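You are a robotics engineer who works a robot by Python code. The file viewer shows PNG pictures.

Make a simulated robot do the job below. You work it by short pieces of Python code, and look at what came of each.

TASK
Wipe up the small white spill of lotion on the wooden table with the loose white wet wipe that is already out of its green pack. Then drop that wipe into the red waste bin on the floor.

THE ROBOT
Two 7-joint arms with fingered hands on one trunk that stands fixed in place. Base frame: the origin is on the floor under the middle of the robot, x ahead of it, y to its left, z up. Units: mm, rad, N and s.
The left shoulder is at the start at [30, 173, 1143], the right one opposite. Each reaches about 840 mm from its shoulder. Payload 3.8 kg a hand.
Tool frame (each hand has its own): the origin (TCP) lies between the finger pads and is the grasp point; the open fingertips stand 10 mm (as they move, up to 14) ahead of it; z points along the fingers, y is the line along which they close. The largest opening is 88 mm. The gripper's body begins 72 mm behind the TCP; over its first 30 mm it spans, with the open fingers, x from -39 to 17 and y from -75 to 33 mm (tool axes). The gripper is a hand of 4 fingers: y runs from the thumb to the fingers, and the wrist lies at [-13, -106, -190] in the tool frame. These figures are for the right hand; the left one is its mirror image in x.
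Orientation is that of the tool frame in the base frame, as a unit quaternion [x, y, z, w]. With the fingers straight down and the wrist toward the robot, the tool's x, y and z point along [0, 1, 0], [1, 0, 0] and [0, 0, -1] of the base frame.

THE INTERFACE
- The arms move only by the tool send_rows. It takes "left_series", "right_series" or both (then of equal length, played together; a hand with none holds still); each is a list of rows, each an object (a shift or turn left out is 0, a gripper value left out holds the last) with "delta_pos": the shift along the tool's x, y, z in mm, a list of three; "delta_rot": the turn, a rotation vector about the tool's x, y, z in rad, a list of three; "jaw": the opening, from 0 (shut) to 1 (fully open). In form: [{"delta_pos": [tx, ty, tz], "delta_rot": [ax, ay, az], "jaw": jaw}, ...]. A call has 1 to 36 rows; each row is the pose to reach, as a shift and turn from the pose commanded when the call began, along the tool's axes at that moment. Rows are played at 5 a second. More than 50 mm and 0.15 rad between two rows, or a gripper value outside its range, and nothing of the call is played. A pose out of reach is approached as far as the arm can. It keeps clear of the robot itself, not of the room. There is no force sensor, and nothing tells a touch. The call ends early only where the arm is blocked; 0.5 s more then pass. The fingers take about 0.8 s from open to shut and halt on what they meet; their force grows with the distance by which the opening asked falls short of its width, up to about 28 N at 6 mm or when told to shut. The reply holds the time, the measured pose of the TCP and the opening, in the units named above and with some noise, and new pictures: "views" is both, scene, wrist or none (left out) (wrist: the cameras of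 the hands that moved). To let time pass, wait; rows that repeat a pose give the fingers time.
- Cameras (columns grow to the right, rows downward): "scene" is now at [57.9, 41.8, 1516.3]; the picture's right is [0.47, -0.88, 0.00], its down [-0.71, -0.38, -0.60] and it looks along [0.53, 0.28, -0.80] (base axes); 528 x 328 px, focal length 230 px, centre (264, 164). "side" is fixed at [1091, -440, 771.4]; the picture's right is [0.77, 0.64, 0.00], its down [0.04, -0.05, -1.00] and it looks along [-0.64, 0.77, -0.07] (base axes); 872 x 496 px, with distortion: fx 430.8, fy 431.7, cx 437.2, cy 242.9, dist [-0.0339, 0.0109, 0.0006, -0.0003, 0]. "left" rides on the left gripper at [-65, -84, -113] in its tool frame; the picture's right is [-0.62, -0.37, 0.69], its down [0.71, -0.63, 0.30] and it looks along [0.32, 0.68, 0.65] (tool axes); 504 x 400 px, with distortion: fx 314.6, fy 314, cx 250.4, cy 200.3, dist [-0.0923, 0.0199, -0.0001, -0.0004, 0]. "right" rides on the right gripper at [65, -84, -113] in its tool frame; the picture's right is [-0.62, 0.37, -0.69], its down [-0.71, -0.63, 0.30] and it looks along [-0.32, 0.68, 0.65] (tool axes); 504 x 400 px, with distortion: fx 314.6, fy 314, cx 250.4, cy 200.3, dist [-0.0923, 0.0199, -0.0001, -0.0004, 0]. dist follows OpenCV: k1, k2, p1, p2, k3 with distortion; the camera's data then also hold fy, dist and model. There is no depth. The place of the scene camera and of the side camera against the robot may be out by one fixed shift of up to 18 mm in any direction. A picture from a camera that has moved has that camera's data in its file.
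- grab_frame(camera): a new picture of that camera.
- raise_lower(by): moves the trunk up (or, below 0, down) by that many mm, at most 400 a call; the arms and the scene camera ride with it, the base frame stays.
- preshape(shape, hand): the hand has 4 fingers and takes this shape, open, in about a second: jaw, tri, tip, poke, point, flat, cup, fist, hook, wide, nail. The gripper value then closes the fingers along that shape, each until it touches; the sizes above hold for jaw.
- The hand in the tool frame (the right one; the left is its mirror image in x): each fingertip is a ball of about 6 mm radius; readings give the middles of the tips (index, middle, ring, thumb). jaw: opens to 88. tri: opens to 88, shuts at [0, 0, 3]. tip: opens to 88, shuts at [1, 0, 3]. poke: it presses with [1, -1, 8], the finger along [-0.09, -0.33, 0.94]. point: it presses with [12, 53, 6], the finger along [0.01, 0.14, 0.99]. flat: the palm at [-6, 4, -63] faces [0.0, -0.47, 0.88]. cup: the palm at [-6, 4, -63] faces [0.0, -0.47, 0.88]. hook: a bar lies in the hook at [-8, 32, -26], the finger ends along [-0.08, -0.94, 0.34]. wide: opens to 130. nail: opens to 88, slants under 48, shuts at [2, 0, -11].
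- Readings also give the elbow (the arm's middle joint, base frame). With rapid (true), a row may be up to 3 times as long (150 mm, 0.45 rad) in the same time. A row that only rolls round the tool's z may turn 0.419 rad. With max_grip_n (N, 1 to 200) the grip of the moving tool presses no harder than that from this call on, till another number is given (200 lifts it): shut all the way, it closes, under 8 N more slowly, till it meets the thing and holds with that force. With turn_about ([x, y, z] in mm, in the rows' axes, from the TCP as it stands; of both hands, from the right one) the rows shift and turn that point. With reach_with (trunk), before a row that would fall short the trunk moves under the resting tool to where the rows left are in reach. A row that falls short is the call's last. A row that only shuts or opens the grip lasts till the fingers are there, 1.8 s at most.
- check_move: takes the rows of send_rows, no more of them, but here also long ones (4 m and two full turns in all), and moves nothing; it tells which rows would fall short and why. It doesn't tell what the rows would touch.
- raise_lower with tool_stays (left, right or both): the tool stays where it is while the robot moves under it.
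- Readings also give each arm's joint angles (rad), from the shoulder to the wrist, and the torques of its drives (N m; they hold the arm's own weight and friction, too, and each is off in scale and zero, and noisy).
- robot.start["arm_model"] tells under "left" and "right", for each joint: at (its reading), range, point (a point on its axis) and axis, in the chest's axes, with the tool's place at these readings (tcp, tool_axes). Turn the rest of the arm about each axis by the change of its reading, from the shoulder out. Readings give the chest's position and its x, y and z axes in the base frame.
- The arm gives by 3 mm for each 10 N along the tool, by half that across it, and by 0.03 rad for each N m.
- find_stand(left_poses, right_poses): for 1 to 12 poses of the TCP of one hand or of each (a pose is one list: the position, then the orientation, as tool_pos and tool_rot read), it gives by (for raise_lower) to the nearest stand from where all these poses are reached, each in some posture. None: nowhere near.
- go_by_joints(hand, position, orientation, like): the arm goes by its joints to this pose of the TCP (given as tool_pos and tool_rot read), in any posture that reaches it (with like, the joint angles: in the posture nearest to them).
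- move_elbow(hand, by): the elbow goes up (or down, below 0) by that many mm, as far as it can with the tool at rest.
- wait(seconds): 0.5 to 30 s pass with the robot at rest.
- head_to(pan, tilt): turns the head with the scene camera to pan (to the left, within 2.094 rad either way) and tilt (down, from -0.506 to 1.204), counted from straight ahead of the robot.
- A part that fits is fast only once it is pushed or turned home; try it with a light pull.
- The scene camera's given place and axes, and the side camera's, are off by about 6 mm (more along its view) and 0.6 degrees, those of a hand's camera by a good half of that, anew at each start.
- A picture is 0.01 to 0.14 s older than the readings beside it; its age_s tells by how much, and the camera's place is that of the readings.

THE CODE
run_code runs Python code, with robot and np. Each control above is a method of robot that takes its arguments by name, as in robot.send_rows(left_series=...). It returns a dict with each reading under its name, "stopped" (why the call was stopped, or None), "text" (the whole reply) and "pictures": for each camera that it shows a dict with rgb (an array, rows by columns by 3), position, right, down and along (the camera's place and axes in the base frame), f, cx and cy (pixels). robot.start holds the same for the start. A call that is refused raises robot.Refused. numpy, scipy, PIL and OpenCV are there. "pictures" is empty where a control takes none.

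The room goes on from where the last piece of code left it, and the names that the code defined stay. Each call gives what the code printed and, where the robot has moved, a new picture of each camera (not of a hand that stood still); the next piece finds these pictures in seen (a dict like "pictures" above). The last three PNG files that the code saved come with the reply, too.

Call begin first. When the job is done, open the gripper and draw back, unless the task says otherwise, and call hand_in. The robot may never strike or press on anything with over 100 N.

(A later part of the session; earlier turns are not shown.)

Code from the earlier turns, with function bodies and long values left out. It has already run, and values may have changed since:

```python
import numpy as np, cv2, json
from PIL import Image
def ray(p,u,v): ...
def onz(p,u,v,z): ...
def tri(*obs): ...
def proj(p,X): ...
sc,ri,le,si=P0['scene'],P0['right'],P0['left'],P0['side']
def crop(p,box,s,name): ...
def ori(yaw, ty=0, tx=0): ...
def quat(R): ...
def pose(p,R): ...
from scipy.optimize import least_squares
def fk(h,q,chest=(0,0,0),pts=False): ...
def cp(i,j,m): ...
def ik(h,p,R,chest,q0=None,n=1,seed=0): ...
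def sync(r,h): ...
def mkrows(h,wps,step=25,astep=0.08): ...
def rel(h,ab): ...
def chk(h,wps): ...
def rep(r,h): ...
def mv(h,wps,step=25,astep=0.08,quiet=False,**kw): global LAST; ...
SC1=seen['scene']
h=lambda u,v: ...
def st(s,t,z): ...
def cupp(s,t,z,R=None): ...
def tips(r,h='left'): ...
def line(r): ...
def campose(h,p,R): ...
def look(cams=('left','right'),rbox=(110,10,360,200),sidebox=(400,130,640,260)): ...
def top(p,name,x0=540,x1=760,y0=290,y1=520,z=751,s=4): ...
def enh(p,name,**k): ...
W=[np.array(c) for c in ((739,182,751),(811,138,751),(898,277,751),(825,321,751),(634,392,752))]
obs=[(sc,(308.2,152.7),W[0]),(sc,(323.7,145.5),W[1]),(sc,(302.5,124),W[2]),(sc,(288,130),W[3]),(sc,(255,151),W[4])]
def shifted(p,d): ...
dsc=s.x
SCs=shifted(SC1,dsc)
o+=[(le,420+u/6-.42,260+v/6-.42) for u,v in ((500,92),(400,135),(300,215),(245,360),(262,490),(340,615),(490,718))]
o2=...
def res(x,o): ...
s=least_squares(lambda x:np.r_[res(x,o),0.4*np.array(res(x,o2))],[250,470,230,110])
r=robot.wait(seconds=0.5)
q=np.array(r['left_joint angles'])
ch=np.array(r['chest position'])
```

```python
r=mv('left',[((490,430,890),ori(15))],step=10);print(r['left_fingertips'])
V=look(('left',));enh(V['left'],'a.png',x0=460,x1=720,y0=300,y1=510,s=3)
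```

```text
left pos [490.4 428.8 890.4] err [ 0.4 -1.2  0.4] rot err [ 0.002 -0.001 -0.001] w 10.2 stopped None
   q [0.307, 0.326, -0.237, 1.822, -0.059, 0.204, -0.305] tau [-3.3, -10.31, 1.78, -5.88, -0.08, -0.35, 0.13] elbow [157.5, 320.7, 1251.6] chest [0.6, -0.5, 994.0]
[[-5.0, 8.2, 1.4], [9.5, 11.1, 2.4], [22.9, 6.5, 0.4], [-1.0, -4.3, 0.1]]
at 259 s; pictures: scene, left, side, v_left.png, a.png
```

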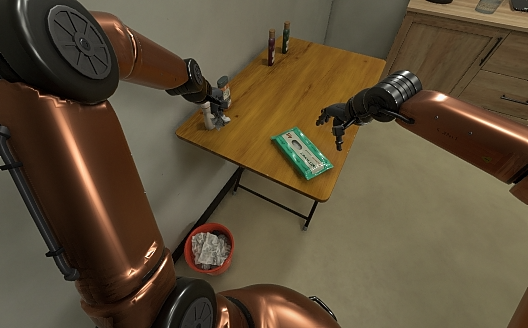

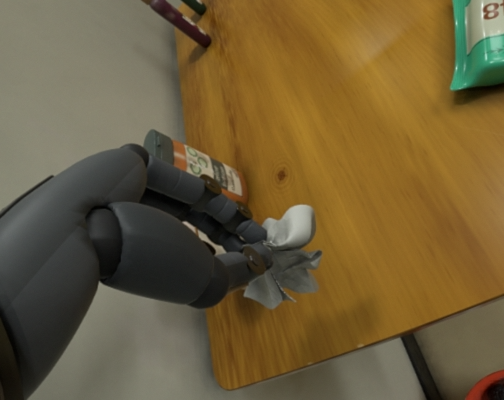

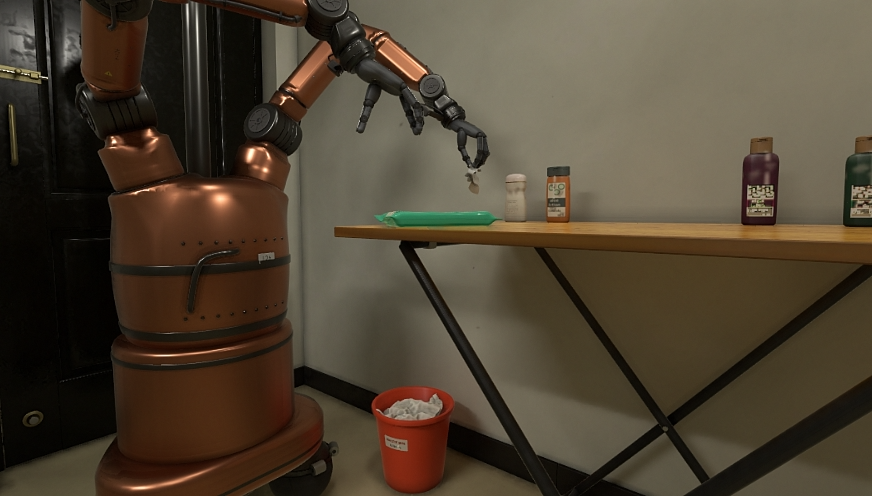

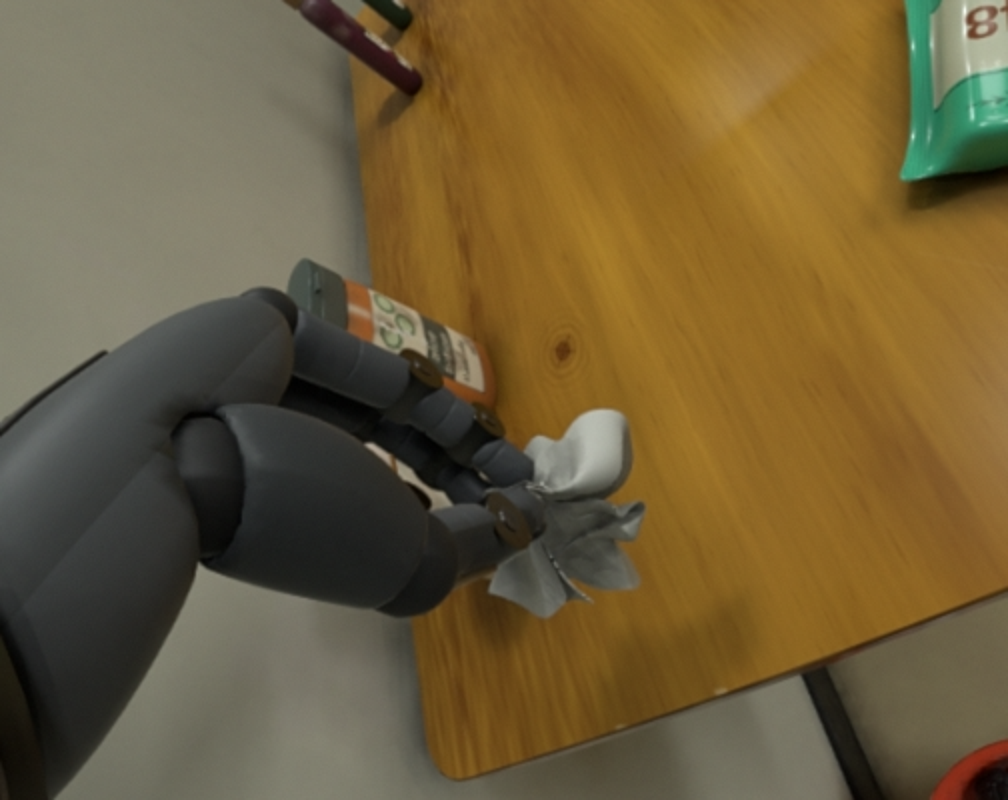

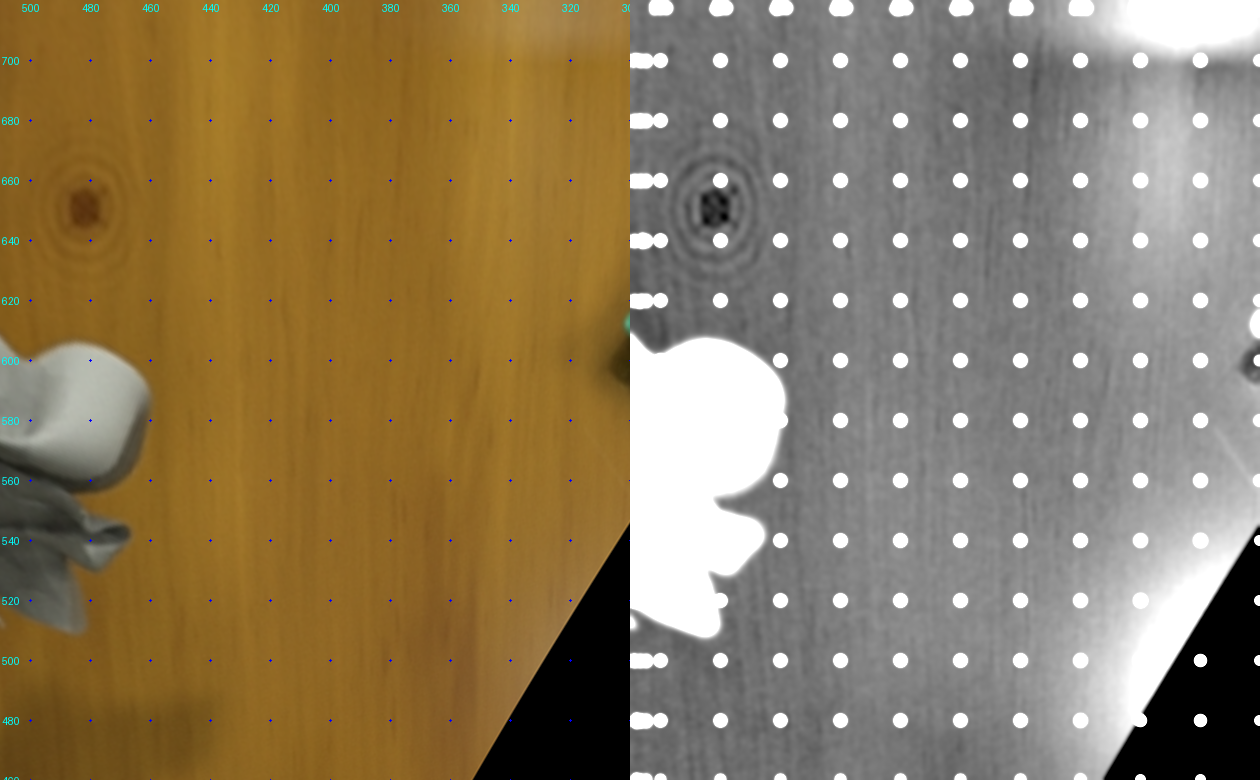

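```python
wps=[((380,445,870),ori(22)),((310,455,820),ori(28)),((280,457,720),ori(32))]
t=chk('left',wps);print(t[:200])
if t.startswith('every'):
    for w in wps:
        r=mv('left',[w],step=12,astep=0.04)
        if r['stopped'] or r['left_elbow'][1]>520 or r['left_width']<5:break
```

```text
every row is in reach
left fingertips at the last pose, as now bent (base frame): [[290.0, 456.0, 719.0], [285.0, 469.0, 719.0], [274.0, 479.0, 721.0], [277.0, 453.0, 721.0]]
left pos [381.1 444.4 870.9] err [ 1.1 -0.6  0.9] rot err [-0.     0.    -0.007] w 10.2 stopped None
   q [0.593, 0.124, -0.106, 2.169, -0.038, 0.017, -0.389] tau [-1.7, -9.02, 2.3, -4.99, 0.05, -0.32, 0.04] elbow [89.7, 321.4, 1272.0] chest [0.4, -0.3, 994.0]
left pos [309.3 453.5 820.5] err [-0.7 -1.5  0.5] rot err [-0.001 -0.002  0.003] w 10.2 stopped None
   q [0.998, 0.131, 0.119, 2.365, -0.265, -0.218, -0.22] tau [-1.59, -9.05, 1.81, -3.91, 0.02, -0.37, 0.04] elbow [73.6, 339.2, 1270.5] chest [0.6, -0.3, 994.0]
left pos [279.5 456.8 718.8] err [-0.5 -0.2 -1.2] rot err [-0.004  0.     0.   ] w 10.2 stopped None
   q [1.086, 0.447, 0.066, 2.389, -0.225, -0.567, -0.333] tau [-1.81, -10.32, 1.5, -2.32, -0.07, -0.51, 0.04] elbow [111.2, 408.5, 1200.6] chest [-0.1, 1.2, 992.0]
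at 269 s; pictures: scene, left, side
```

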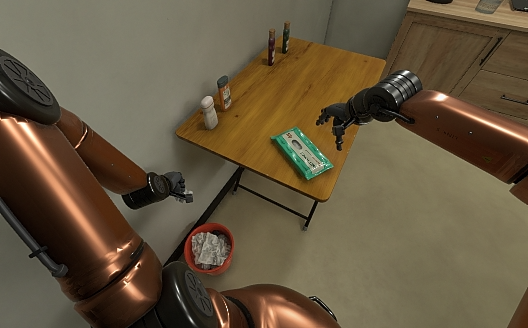

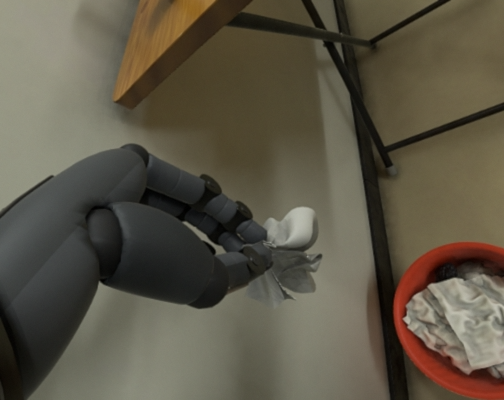

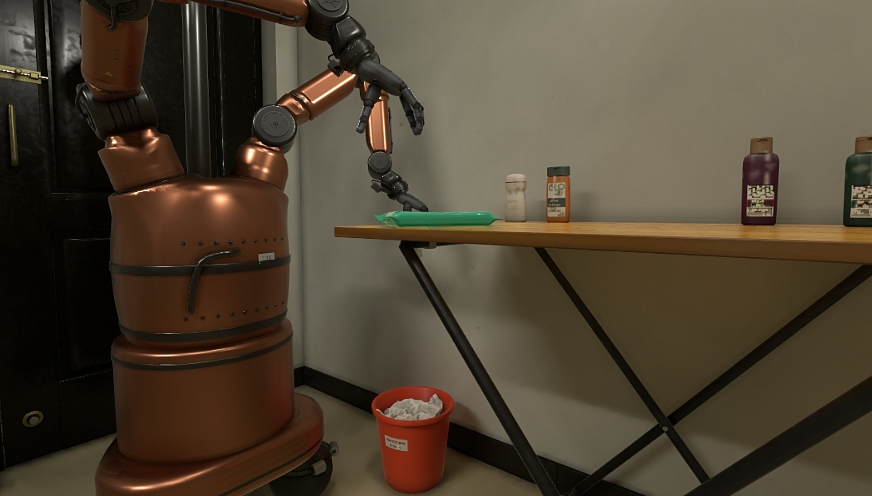

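```python
LB1=seen['left']
wps=[((270,457,620),ori(32)),((265,457,520),ori(32)),((265,457,430),ori(32))]
t=chk('left',wps);print(t[:200])
if t.startswith('every'):
    for w in wps:
        r=mv('left',[w],step=14,astep=0.04)
        if r['stopped'] or r['left_elbow'][1]>530 or r['left_width']<5:break
```

```text
every row is in reach
left fingertips at the last pose, as now bent (base frame): [[275.0, 456.0, 429.0], [270.0, 469.0, 429.0], [259.0, 479.0, 431.0], [262.0, 453.0, 431.0]]
left pos [268.7 455.8 620. ] err [-1.3 -1.2  0. ] rot err [-0.003  0.002  0.   ] w 10.2 stopped None
   q [1.126, 0.789, 0.019, 2.25, -0.284, -0.768, -0.365] tau [-1.67, -12.55, 1.69, -0.73, -0.12, -0.44, 0.08] elbow [140.8, 456.7, 1104.7] chest [-0.1, 1.2, 992.0]
left pos [265.2 454.5 519.5] err [ 0.2 -2.5 -0.5] rot err [-0.003  0.002  0.   ] w 10.2 stopped None
   q [1.169, 1.112, 0.009, 2.0, -0.323, -0.843, -0.384] tau [-1.29, -12.2, 1.47, -0.84, -0.29, -0.33, 0.12] elbow [149.5, 476.1, 1000.2] chest [0.2, -0.5, 994.1]
left pos [265.  456.6 431. ] err [ 0.  -0.4  1. ] rot err [-0.003  0.002  0.   ] w 10.2 stopped None
   q [1.192, 1.379, -0.003, 1.698, -0.372, -0.813, -0.351] tau [-1.54, -12.64, 1.49, -0.38, -0.19, -0.35, 0.11] elbow [149.4, 466.7, 916.2] chest [0.2, -0.5, 994.1]
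at 276 s; pictures: scene, left, side
```

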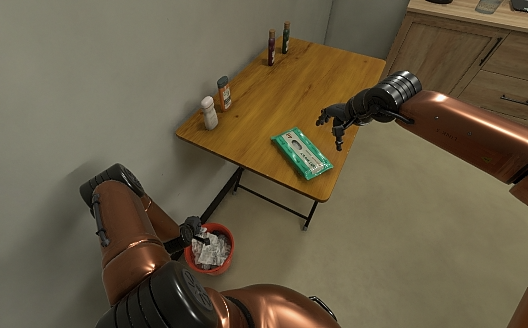

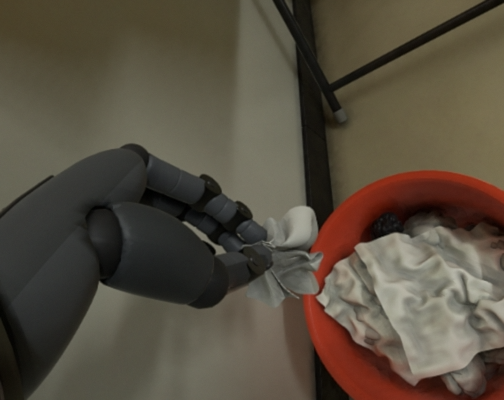

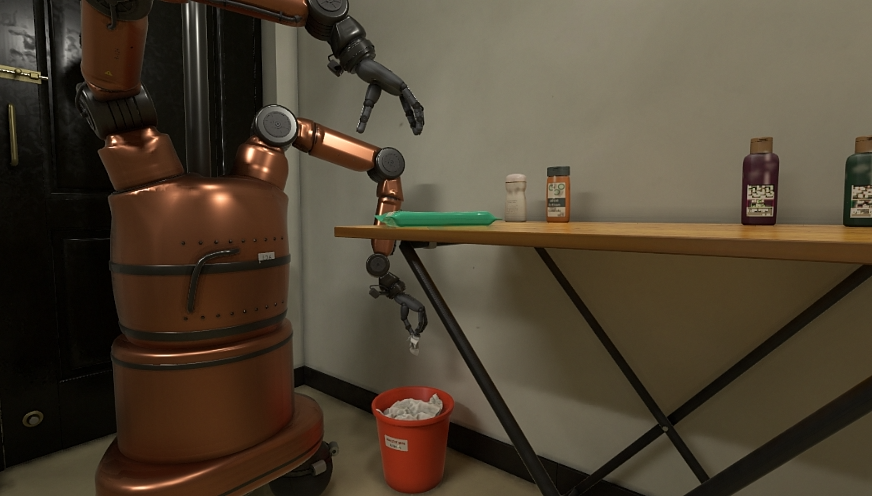

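```python
LB2=robot.grab_frame(camera='left')['pictures']['left']
crop(LB1,(380,230,504,400),6,'a.png');crop(LB2,(295,160,504,400),4,'b.png')
o=[(LB1,u,v) for u,v in ((480,242),(440,246),(410,267),(393,305),(399,342),(425,377),(460,396))]+[(LB2,u,v) for u,v in ((490,183),(430,171),(380,181),(335,212),(304,290),(312,345),(345,392))]
s=least_squares(lambda x:res(x,o),[250,470,230,110]);print(s.x.round(1),np.round(s.fun,1));BIN=s.x
print('paper corner',tri((LB1,428,286),(LB2,355,246)),tri((LB1,473,369),(LB2,415,383)),tri((LB1,402,319),(LB2,317,297)),'berry',tri((LB1,447,272),(LB2,388,226)))
top(LB2,'c.png',x0=130,x1=410,y0=320,y1=600,z=210,s=3)
```

```text
[272.2 457.3 217.5 123.5] [ 1.3  1.1 -1.1  0.2  0.2 -0.2 -1.9  0.7 -0.6 -1.3 -0.8 -0.4  2.5  0.4]
paper corner (array([329.8, 514.8, 202. ]), [np.float64(0.4), np.float64(0.4)]) (array([191.8, 464.2, 218.3]), [np.float64(3.2), np.float64(3.2)]) (array([274.8, 568.2, 207.4]), [np.float64(0.4), np.float64(0.4)]) berry (array([357. , 485.5, 165.1]), [np.float64(0.2), np.float64(0.2)])
at 277 s; pictures: a.png, b.png, c.png
```

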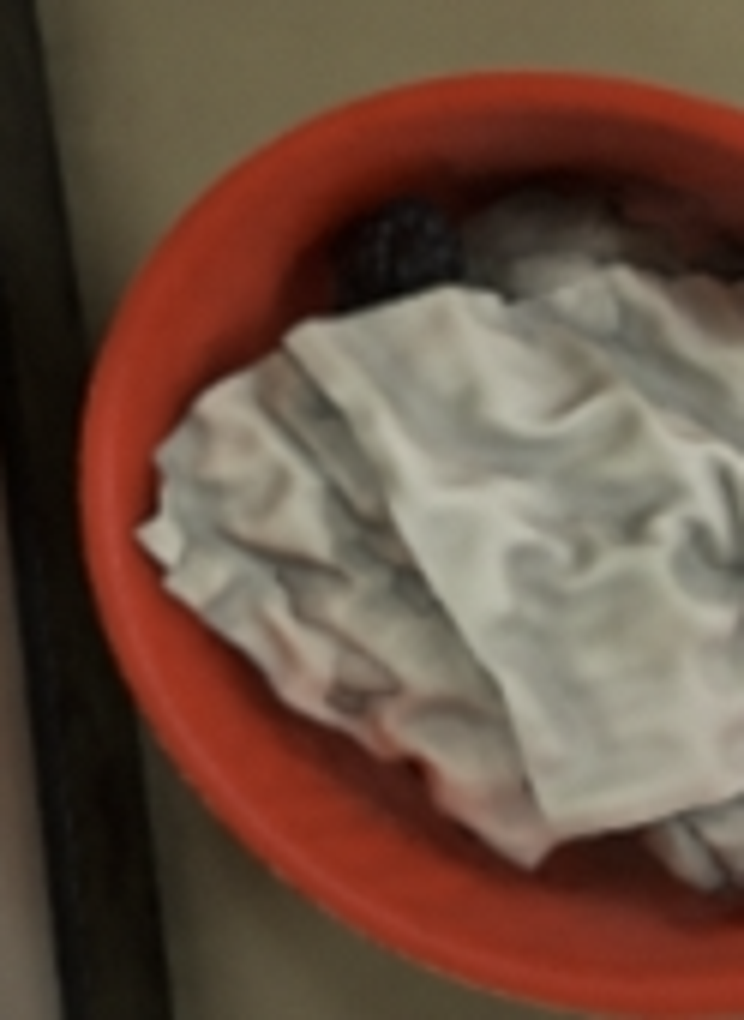

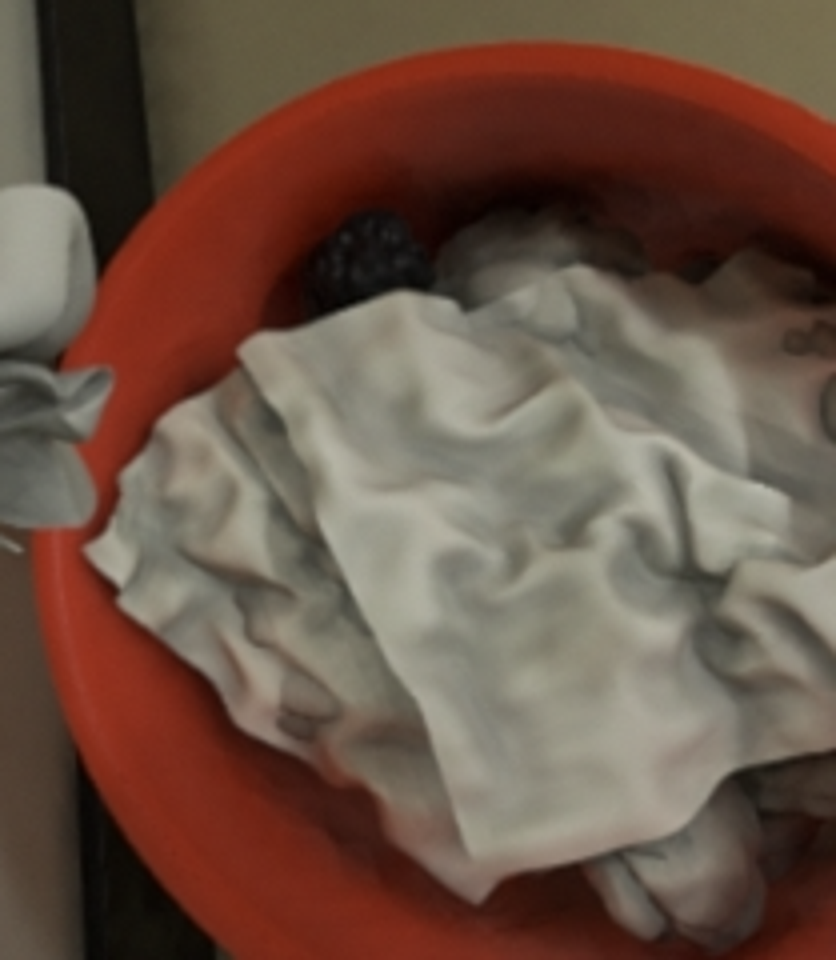

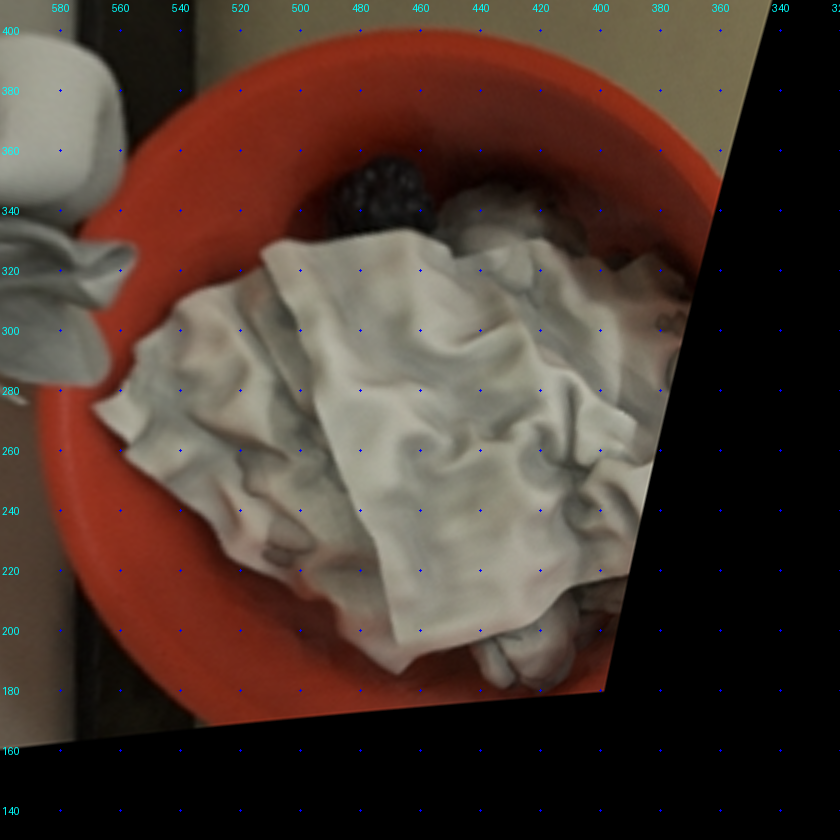

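```python
wps=[((295,445,360),ori(32)),((297,444,295),ori(32))]
t=chk('left',wps);print(t[:300])
if t.startswith('every'):
    for w in wps:
        r=mv('left',[w],step=12,astep=0.04)
        if r['stopped'] or r['left_elbow'][1]>530 or r['left_width']<5:break
V=look(('left','side'),sidebox=(330,310,500,460))
```

```text
every row is in reach
left fingertips at the last pose, as now bent (base frame): [[307.0, 443.0, 294.0], [302.0, 456.0, 294.0], [291.0, 466.0, 296.0], [294.0, 440.0, 296.0]]
left pos [295.  442.5 360.2] err [ 0.  -2.5  0.2] rot err [-0.004  0.     0.   ] w 10.2 stopped None
   q [1.159, 1.618, 0.028, 1.372, -0.342, -0.719, -0.353] tau [-1.42, -12.13, 1.38, -0.99, -0.19, -0.51, 0.08] elbow [156.9, 433.7, 845.2] chest [0.2, -0.5, 993.8]
left pos [297.2 444.  295.8] err [0.2 0.  0.8] rot err [-0.003  0.002  0.   ] w 10.2 stopped None
   q [1.178, 1.864, 0.038, 0.97, -0.447, -0.574, -0.258] tau [-2.09, -11.12, 1.59, -2.03, -0.04, -0.39, 0.11] elbow [147.2, 387.7, 781.6] chest [0.1, -0.5, 993.8]
at 281 s; pictures: scene, left, side, v_left.png, v_side.png
```

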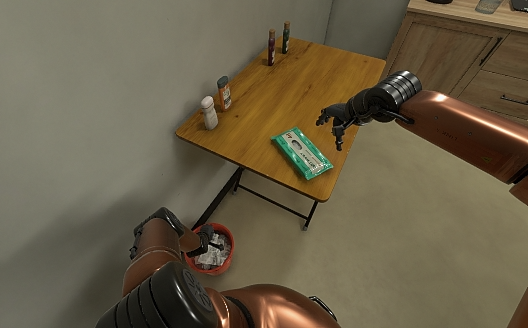

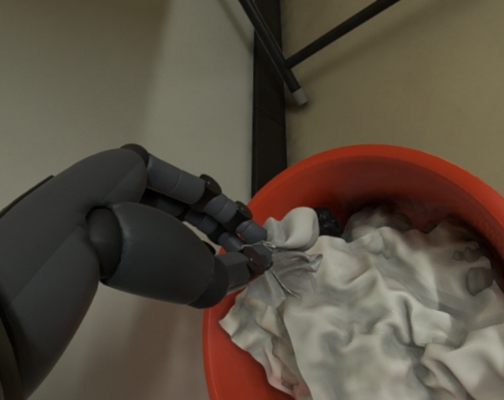

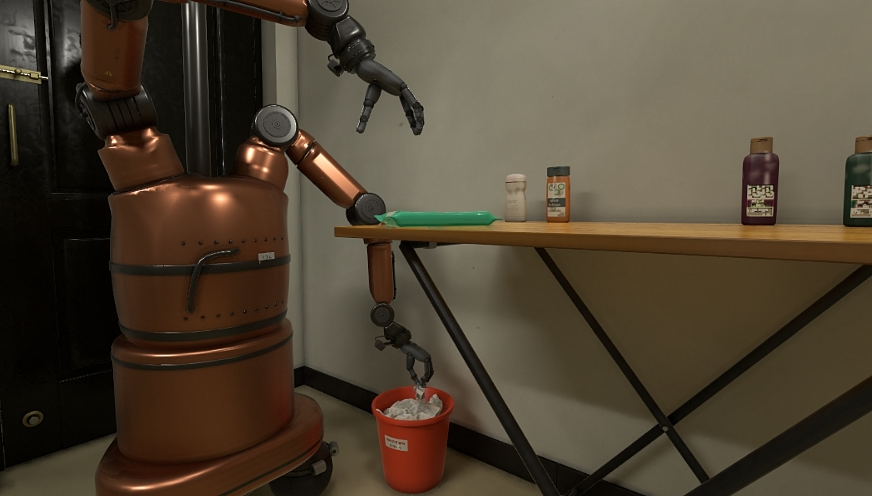

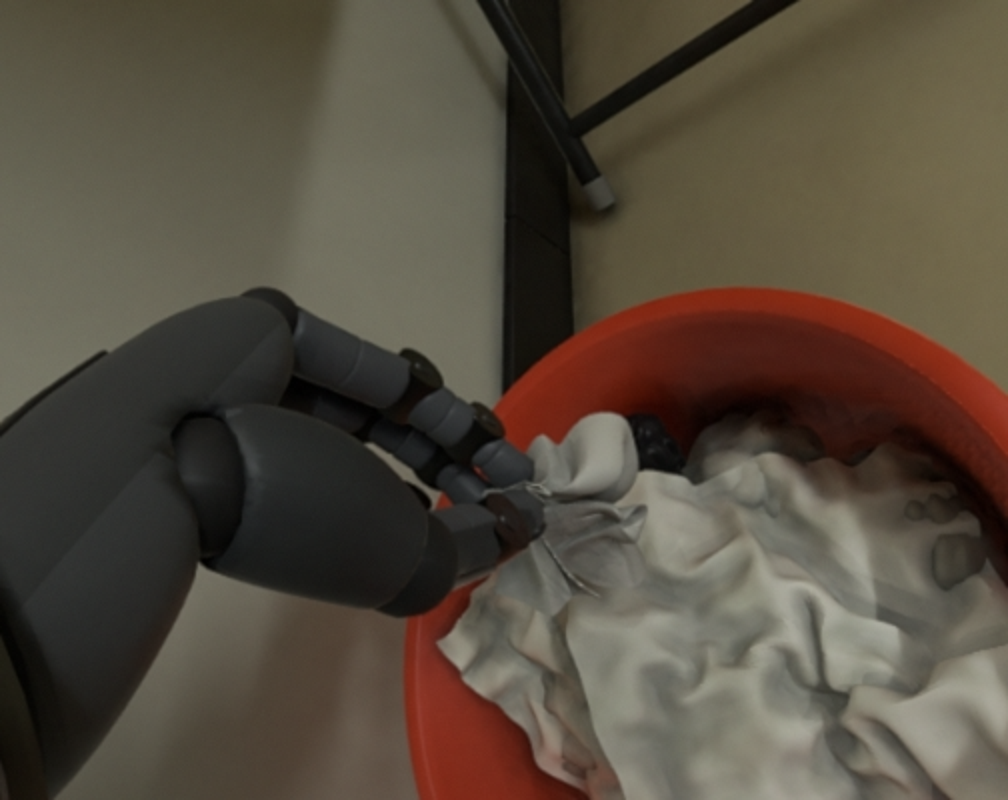

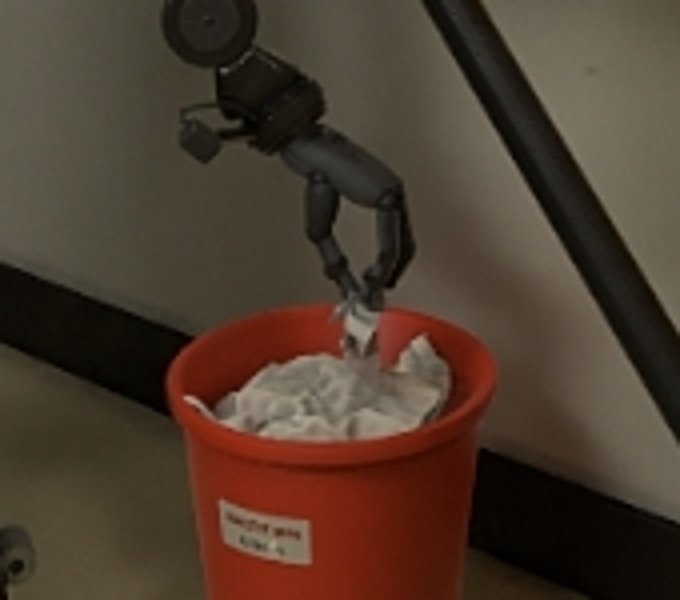

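```python
r=mv('left',[((302,435,288),ori(32))],step=6)
r=mv('left',[(None,None,0.4),(None,None,0.9)],quiet=True,max_grip_n=200)
r=robot.wait(seconds=1.5);print(r['left_width'])
V=look(('left','side'),sidebox=(330,310,500,460))
```

```text
left pos [303.1 433.4 287.6] err [ 1.1 -1.6 -0.4] rot err [-0.003  0.002  0.   ] w 10.2 stopped None
   q [1.161, 1.901, 0.04, 0.932, -0.424, -0.571, -0.267] tau [-1.83, -10.79, 1.48, -2.13, -0.04, -0.5, 0.05] elbow [147.8, 377.8, 770.3] chest [0.2, -0.5, 993.8]
80.3
at 286 s; pictures: scene, left, side, v_left.png, v_side.png
```

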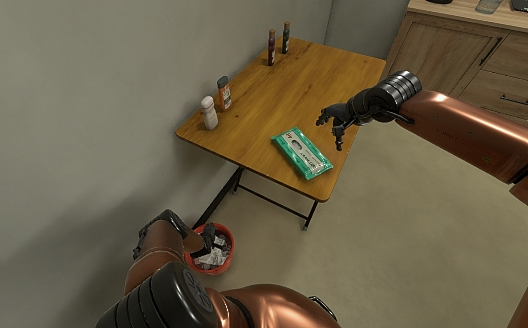

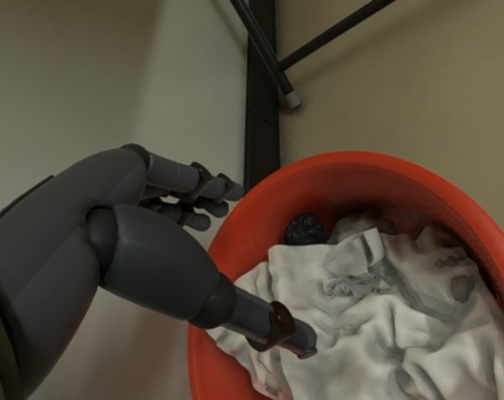

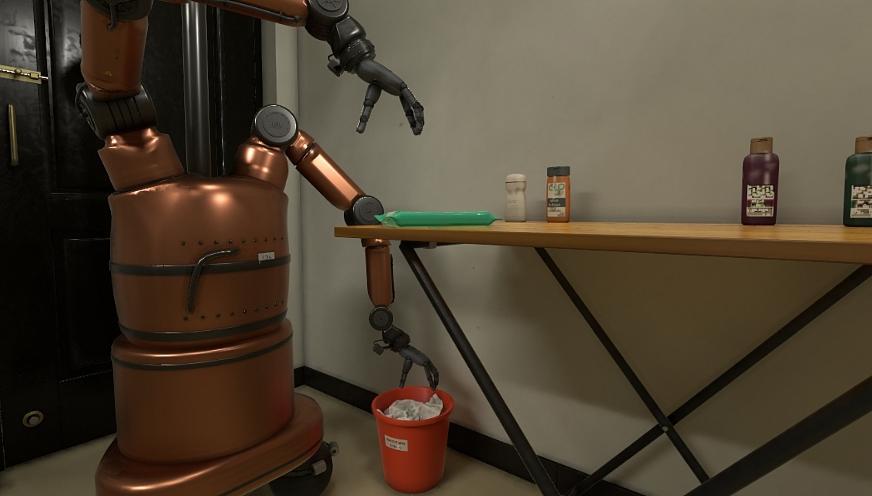

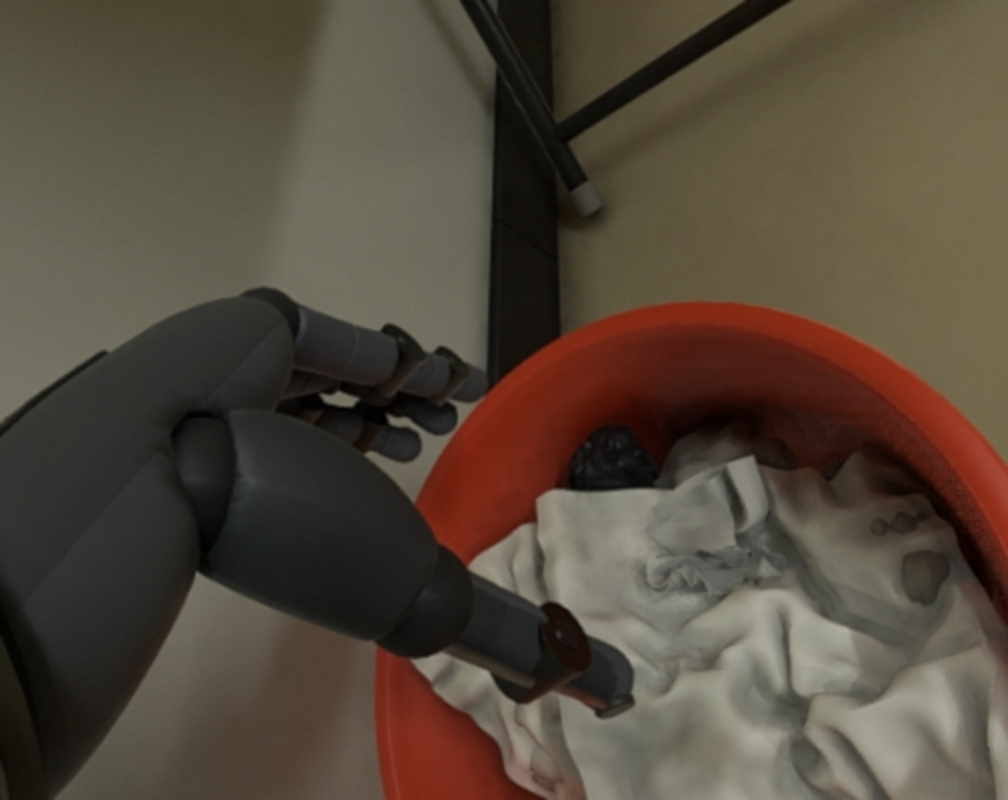

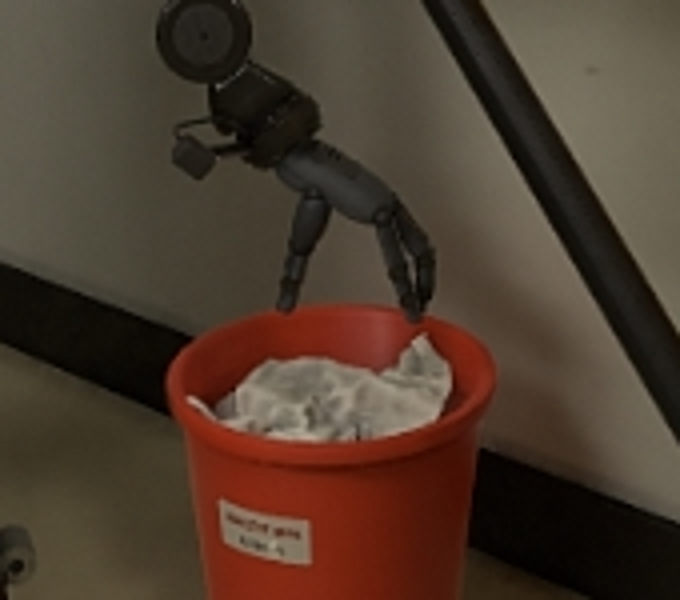

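```python
r=mv('left',[((290,450,380),ori(32),1.0)],step=14)
p=robot.grab_frame(camera='left')['pictures']['left'];crop(p,(260,140,504,400),4,'a.png')
for w in [((265,457,520),ori(32)),((280,457,720),ori(32)),((310,455,830),ori(28)),((370,440,920),ori(15))]:
    r=mv('left',[w],step=20,astep=0.05)
    if r['stopped'] or r['left_elbow'][1]>530:break
wp=[((470,-100,990),ori(35))];t=chk('right',wp);print(t[:100])
if t.startswith('every'):r=mv('right',wp,step=20)
V=look(('left','scene'))
A=si['rgb'];B=robot.grab_frame(camera='side')['pictures']['side']['rgb']
Image.fromarray(np.vstack([A[120:260,320:872],B[120:260,320:872]])).resize((1104,560),Image.BICUBIC).save('b.png')
```

```text
left pos [291.7 447.9 381.8] err [ 1.7 -2.1  1.8] rot err [-0.003  0.002  0.   ] w 86.9 stopped None
   q [1.166, 1.543, 0.03, 1.471, -0.335, -0.742, -0.367] tau [-2.15, -12.45, 1.57, -0.91, -0.11, -0.49, 0.05] elbow [160.0, 441.2, 867.1] chest [-0.0, -0.0, 993.4]
left pos [265.6 455.  519.8] err [ 0.6 -2.  -0.2] rot err [-0.002  0.001  0.   ] w 86.9 stopped None
   q [1.166, 1.108, 0.005, 2.007, -0.323, -0.846, -0.38] tau [-1.92, -12.54, 1.65, -0.69, -0.15, -0.32, 0.12] elbow [150.6, 477.4, 1000.6] chest [-0.2, -0.1, 993.4]
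left pos [279.  454.6 721.6] err [-1.  -2.4  1.6] rot err [-0.002  0.001  0.   ] w 86.9 stopped None
   q [1.073, 0.435, 0.058, 2.396, -0.225, -0.562, -0.328] tau [-1.27, -10.12, 1.86, -2.29, -0.23, -0.34, 0.12] elbow [113.0, 403.3, 1199.0] chest [0.9, -0.2, 991.0]
left pos [310.1 454.2 827.4] err [ 0.1 -0.8 -2.6] rot err [-0.001 -0.002 -0.002] w 86.9 stopped None
   q [1.038, 0.103, 0.164, 2.358, -0.293, -0.183, -0.19] tau [-0.72, -8.52, 2.2, -4.18, -0.15, -0.55, 0.14] elbow [68.1, 336.9, 1270.1] chest [0.9, -0.2, 991.0]
left pos [371.7 439.9 921.2] err [ 1.7 -0.1  1.2] rot err [-0.004  0.001  0.004] w 86.9 stopped None
   q [2.183, 0.274, 1.665, 2.124, -0.911, 0.34, 0.284] tau [-1.16, -4.93, 3.62, -4.88, -0.06, -0.54, 0.09] elbow [11.6, 364.7, 1255.4] chest [0.8, -0.7, 992.5]
every row is in reach
right fingertips at the last pose, as now bent (base frame): [[508.0, -68.0, 9
right pos [ 469.9 -101.4  991.8] err [-0.1 -1.4  1.8] rot err [ 0.     0.004 -0.   ] w 87.6 stopped None
   q [0.86, 0.531, 1.349, 1.95, 2.133, -0.75, -2.862] tau [-0.51, -6.75, 1.63, -1.06, 0.09, 0.5, 0.1] elbow [165.3, -364.7, 1213.0] chest [0.7, -0.5, 992.8]
at 299 s; pictures: scene, right, left, side, v_left.png, v_scene.png, b.png
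```

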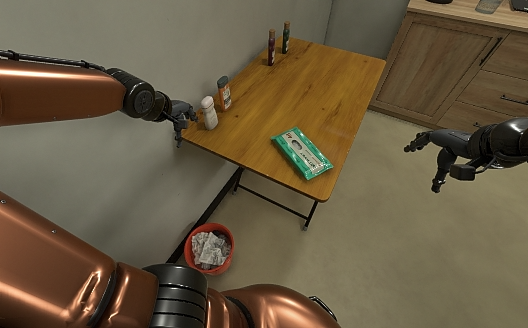

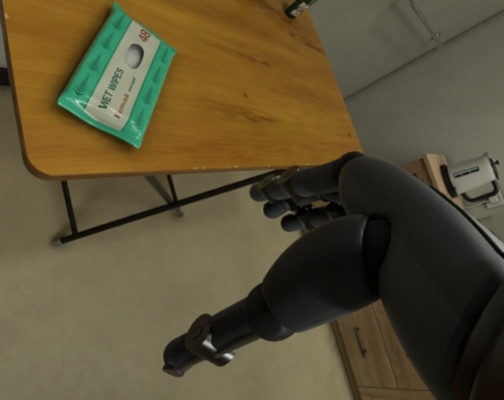

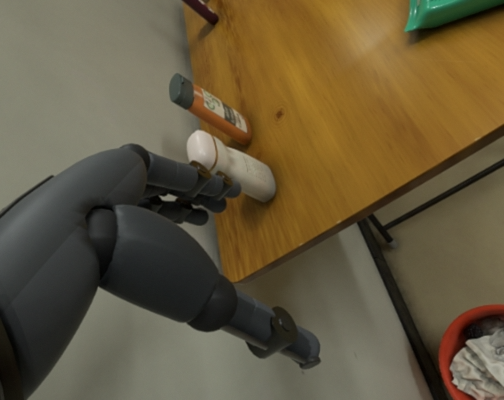

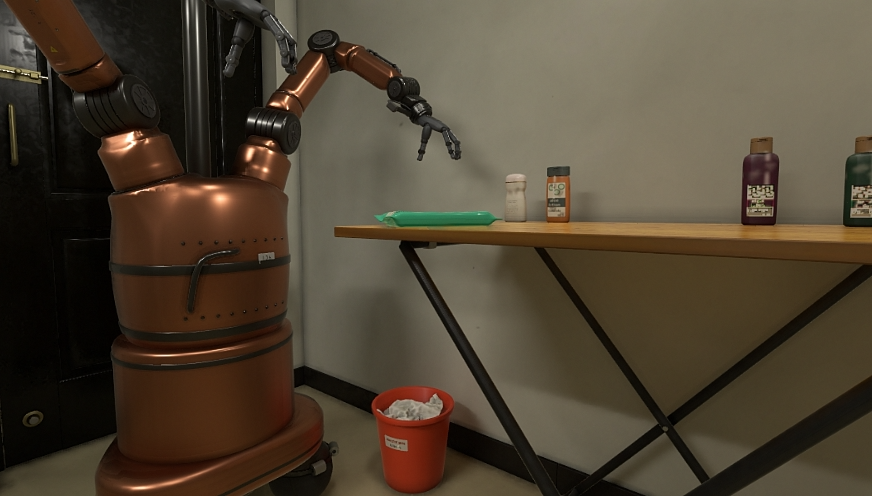

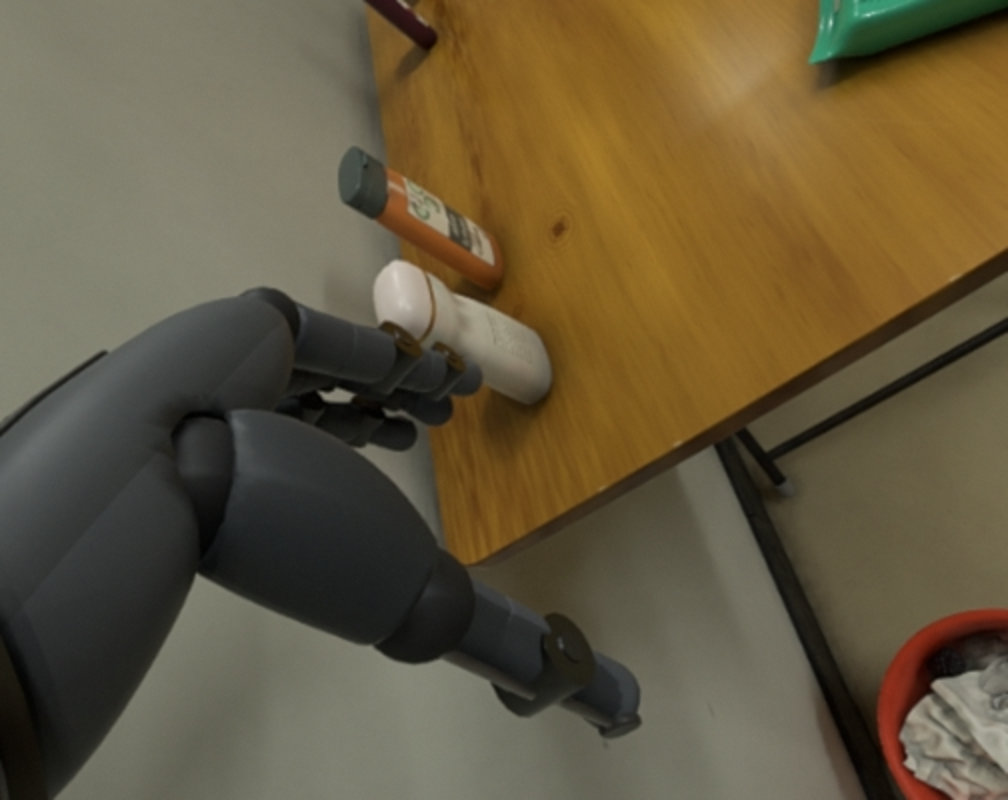

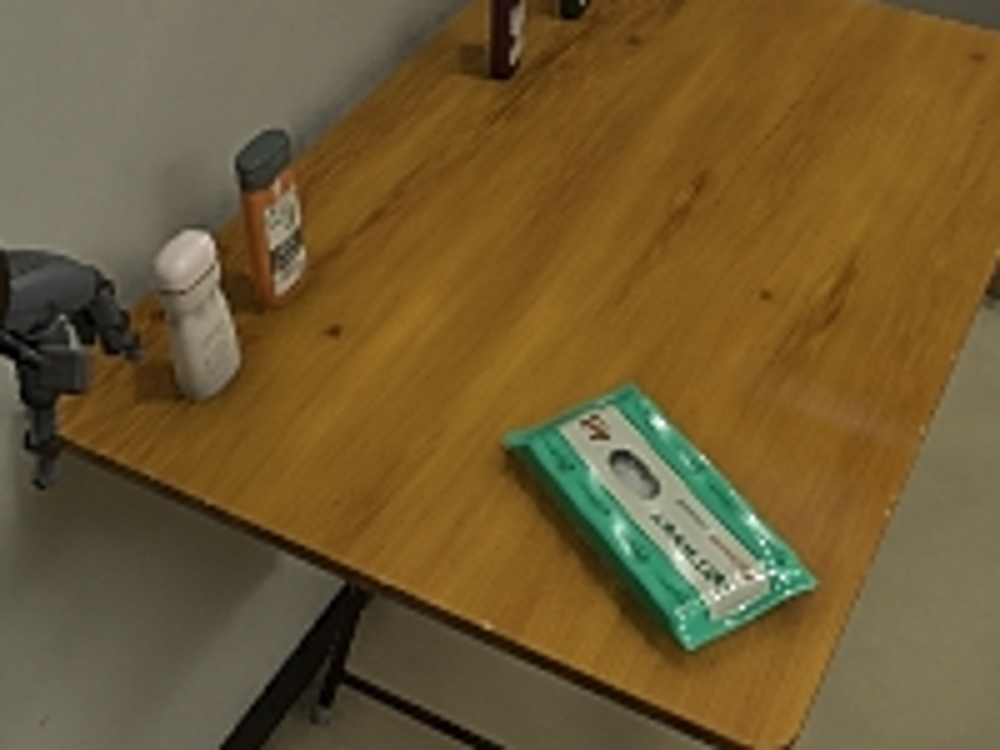

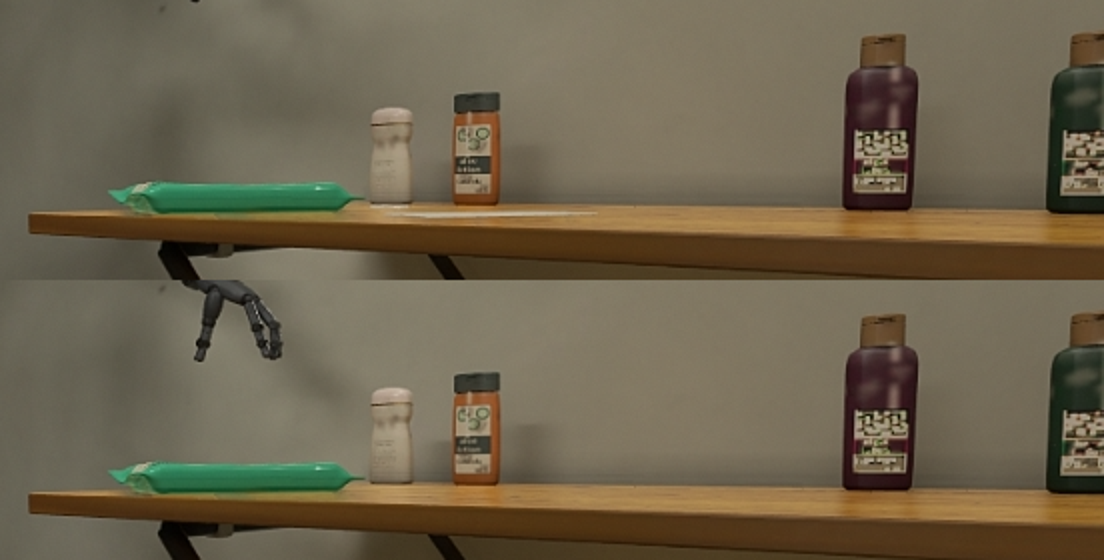

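Request:
hand_in()

```text
Handed in.
```

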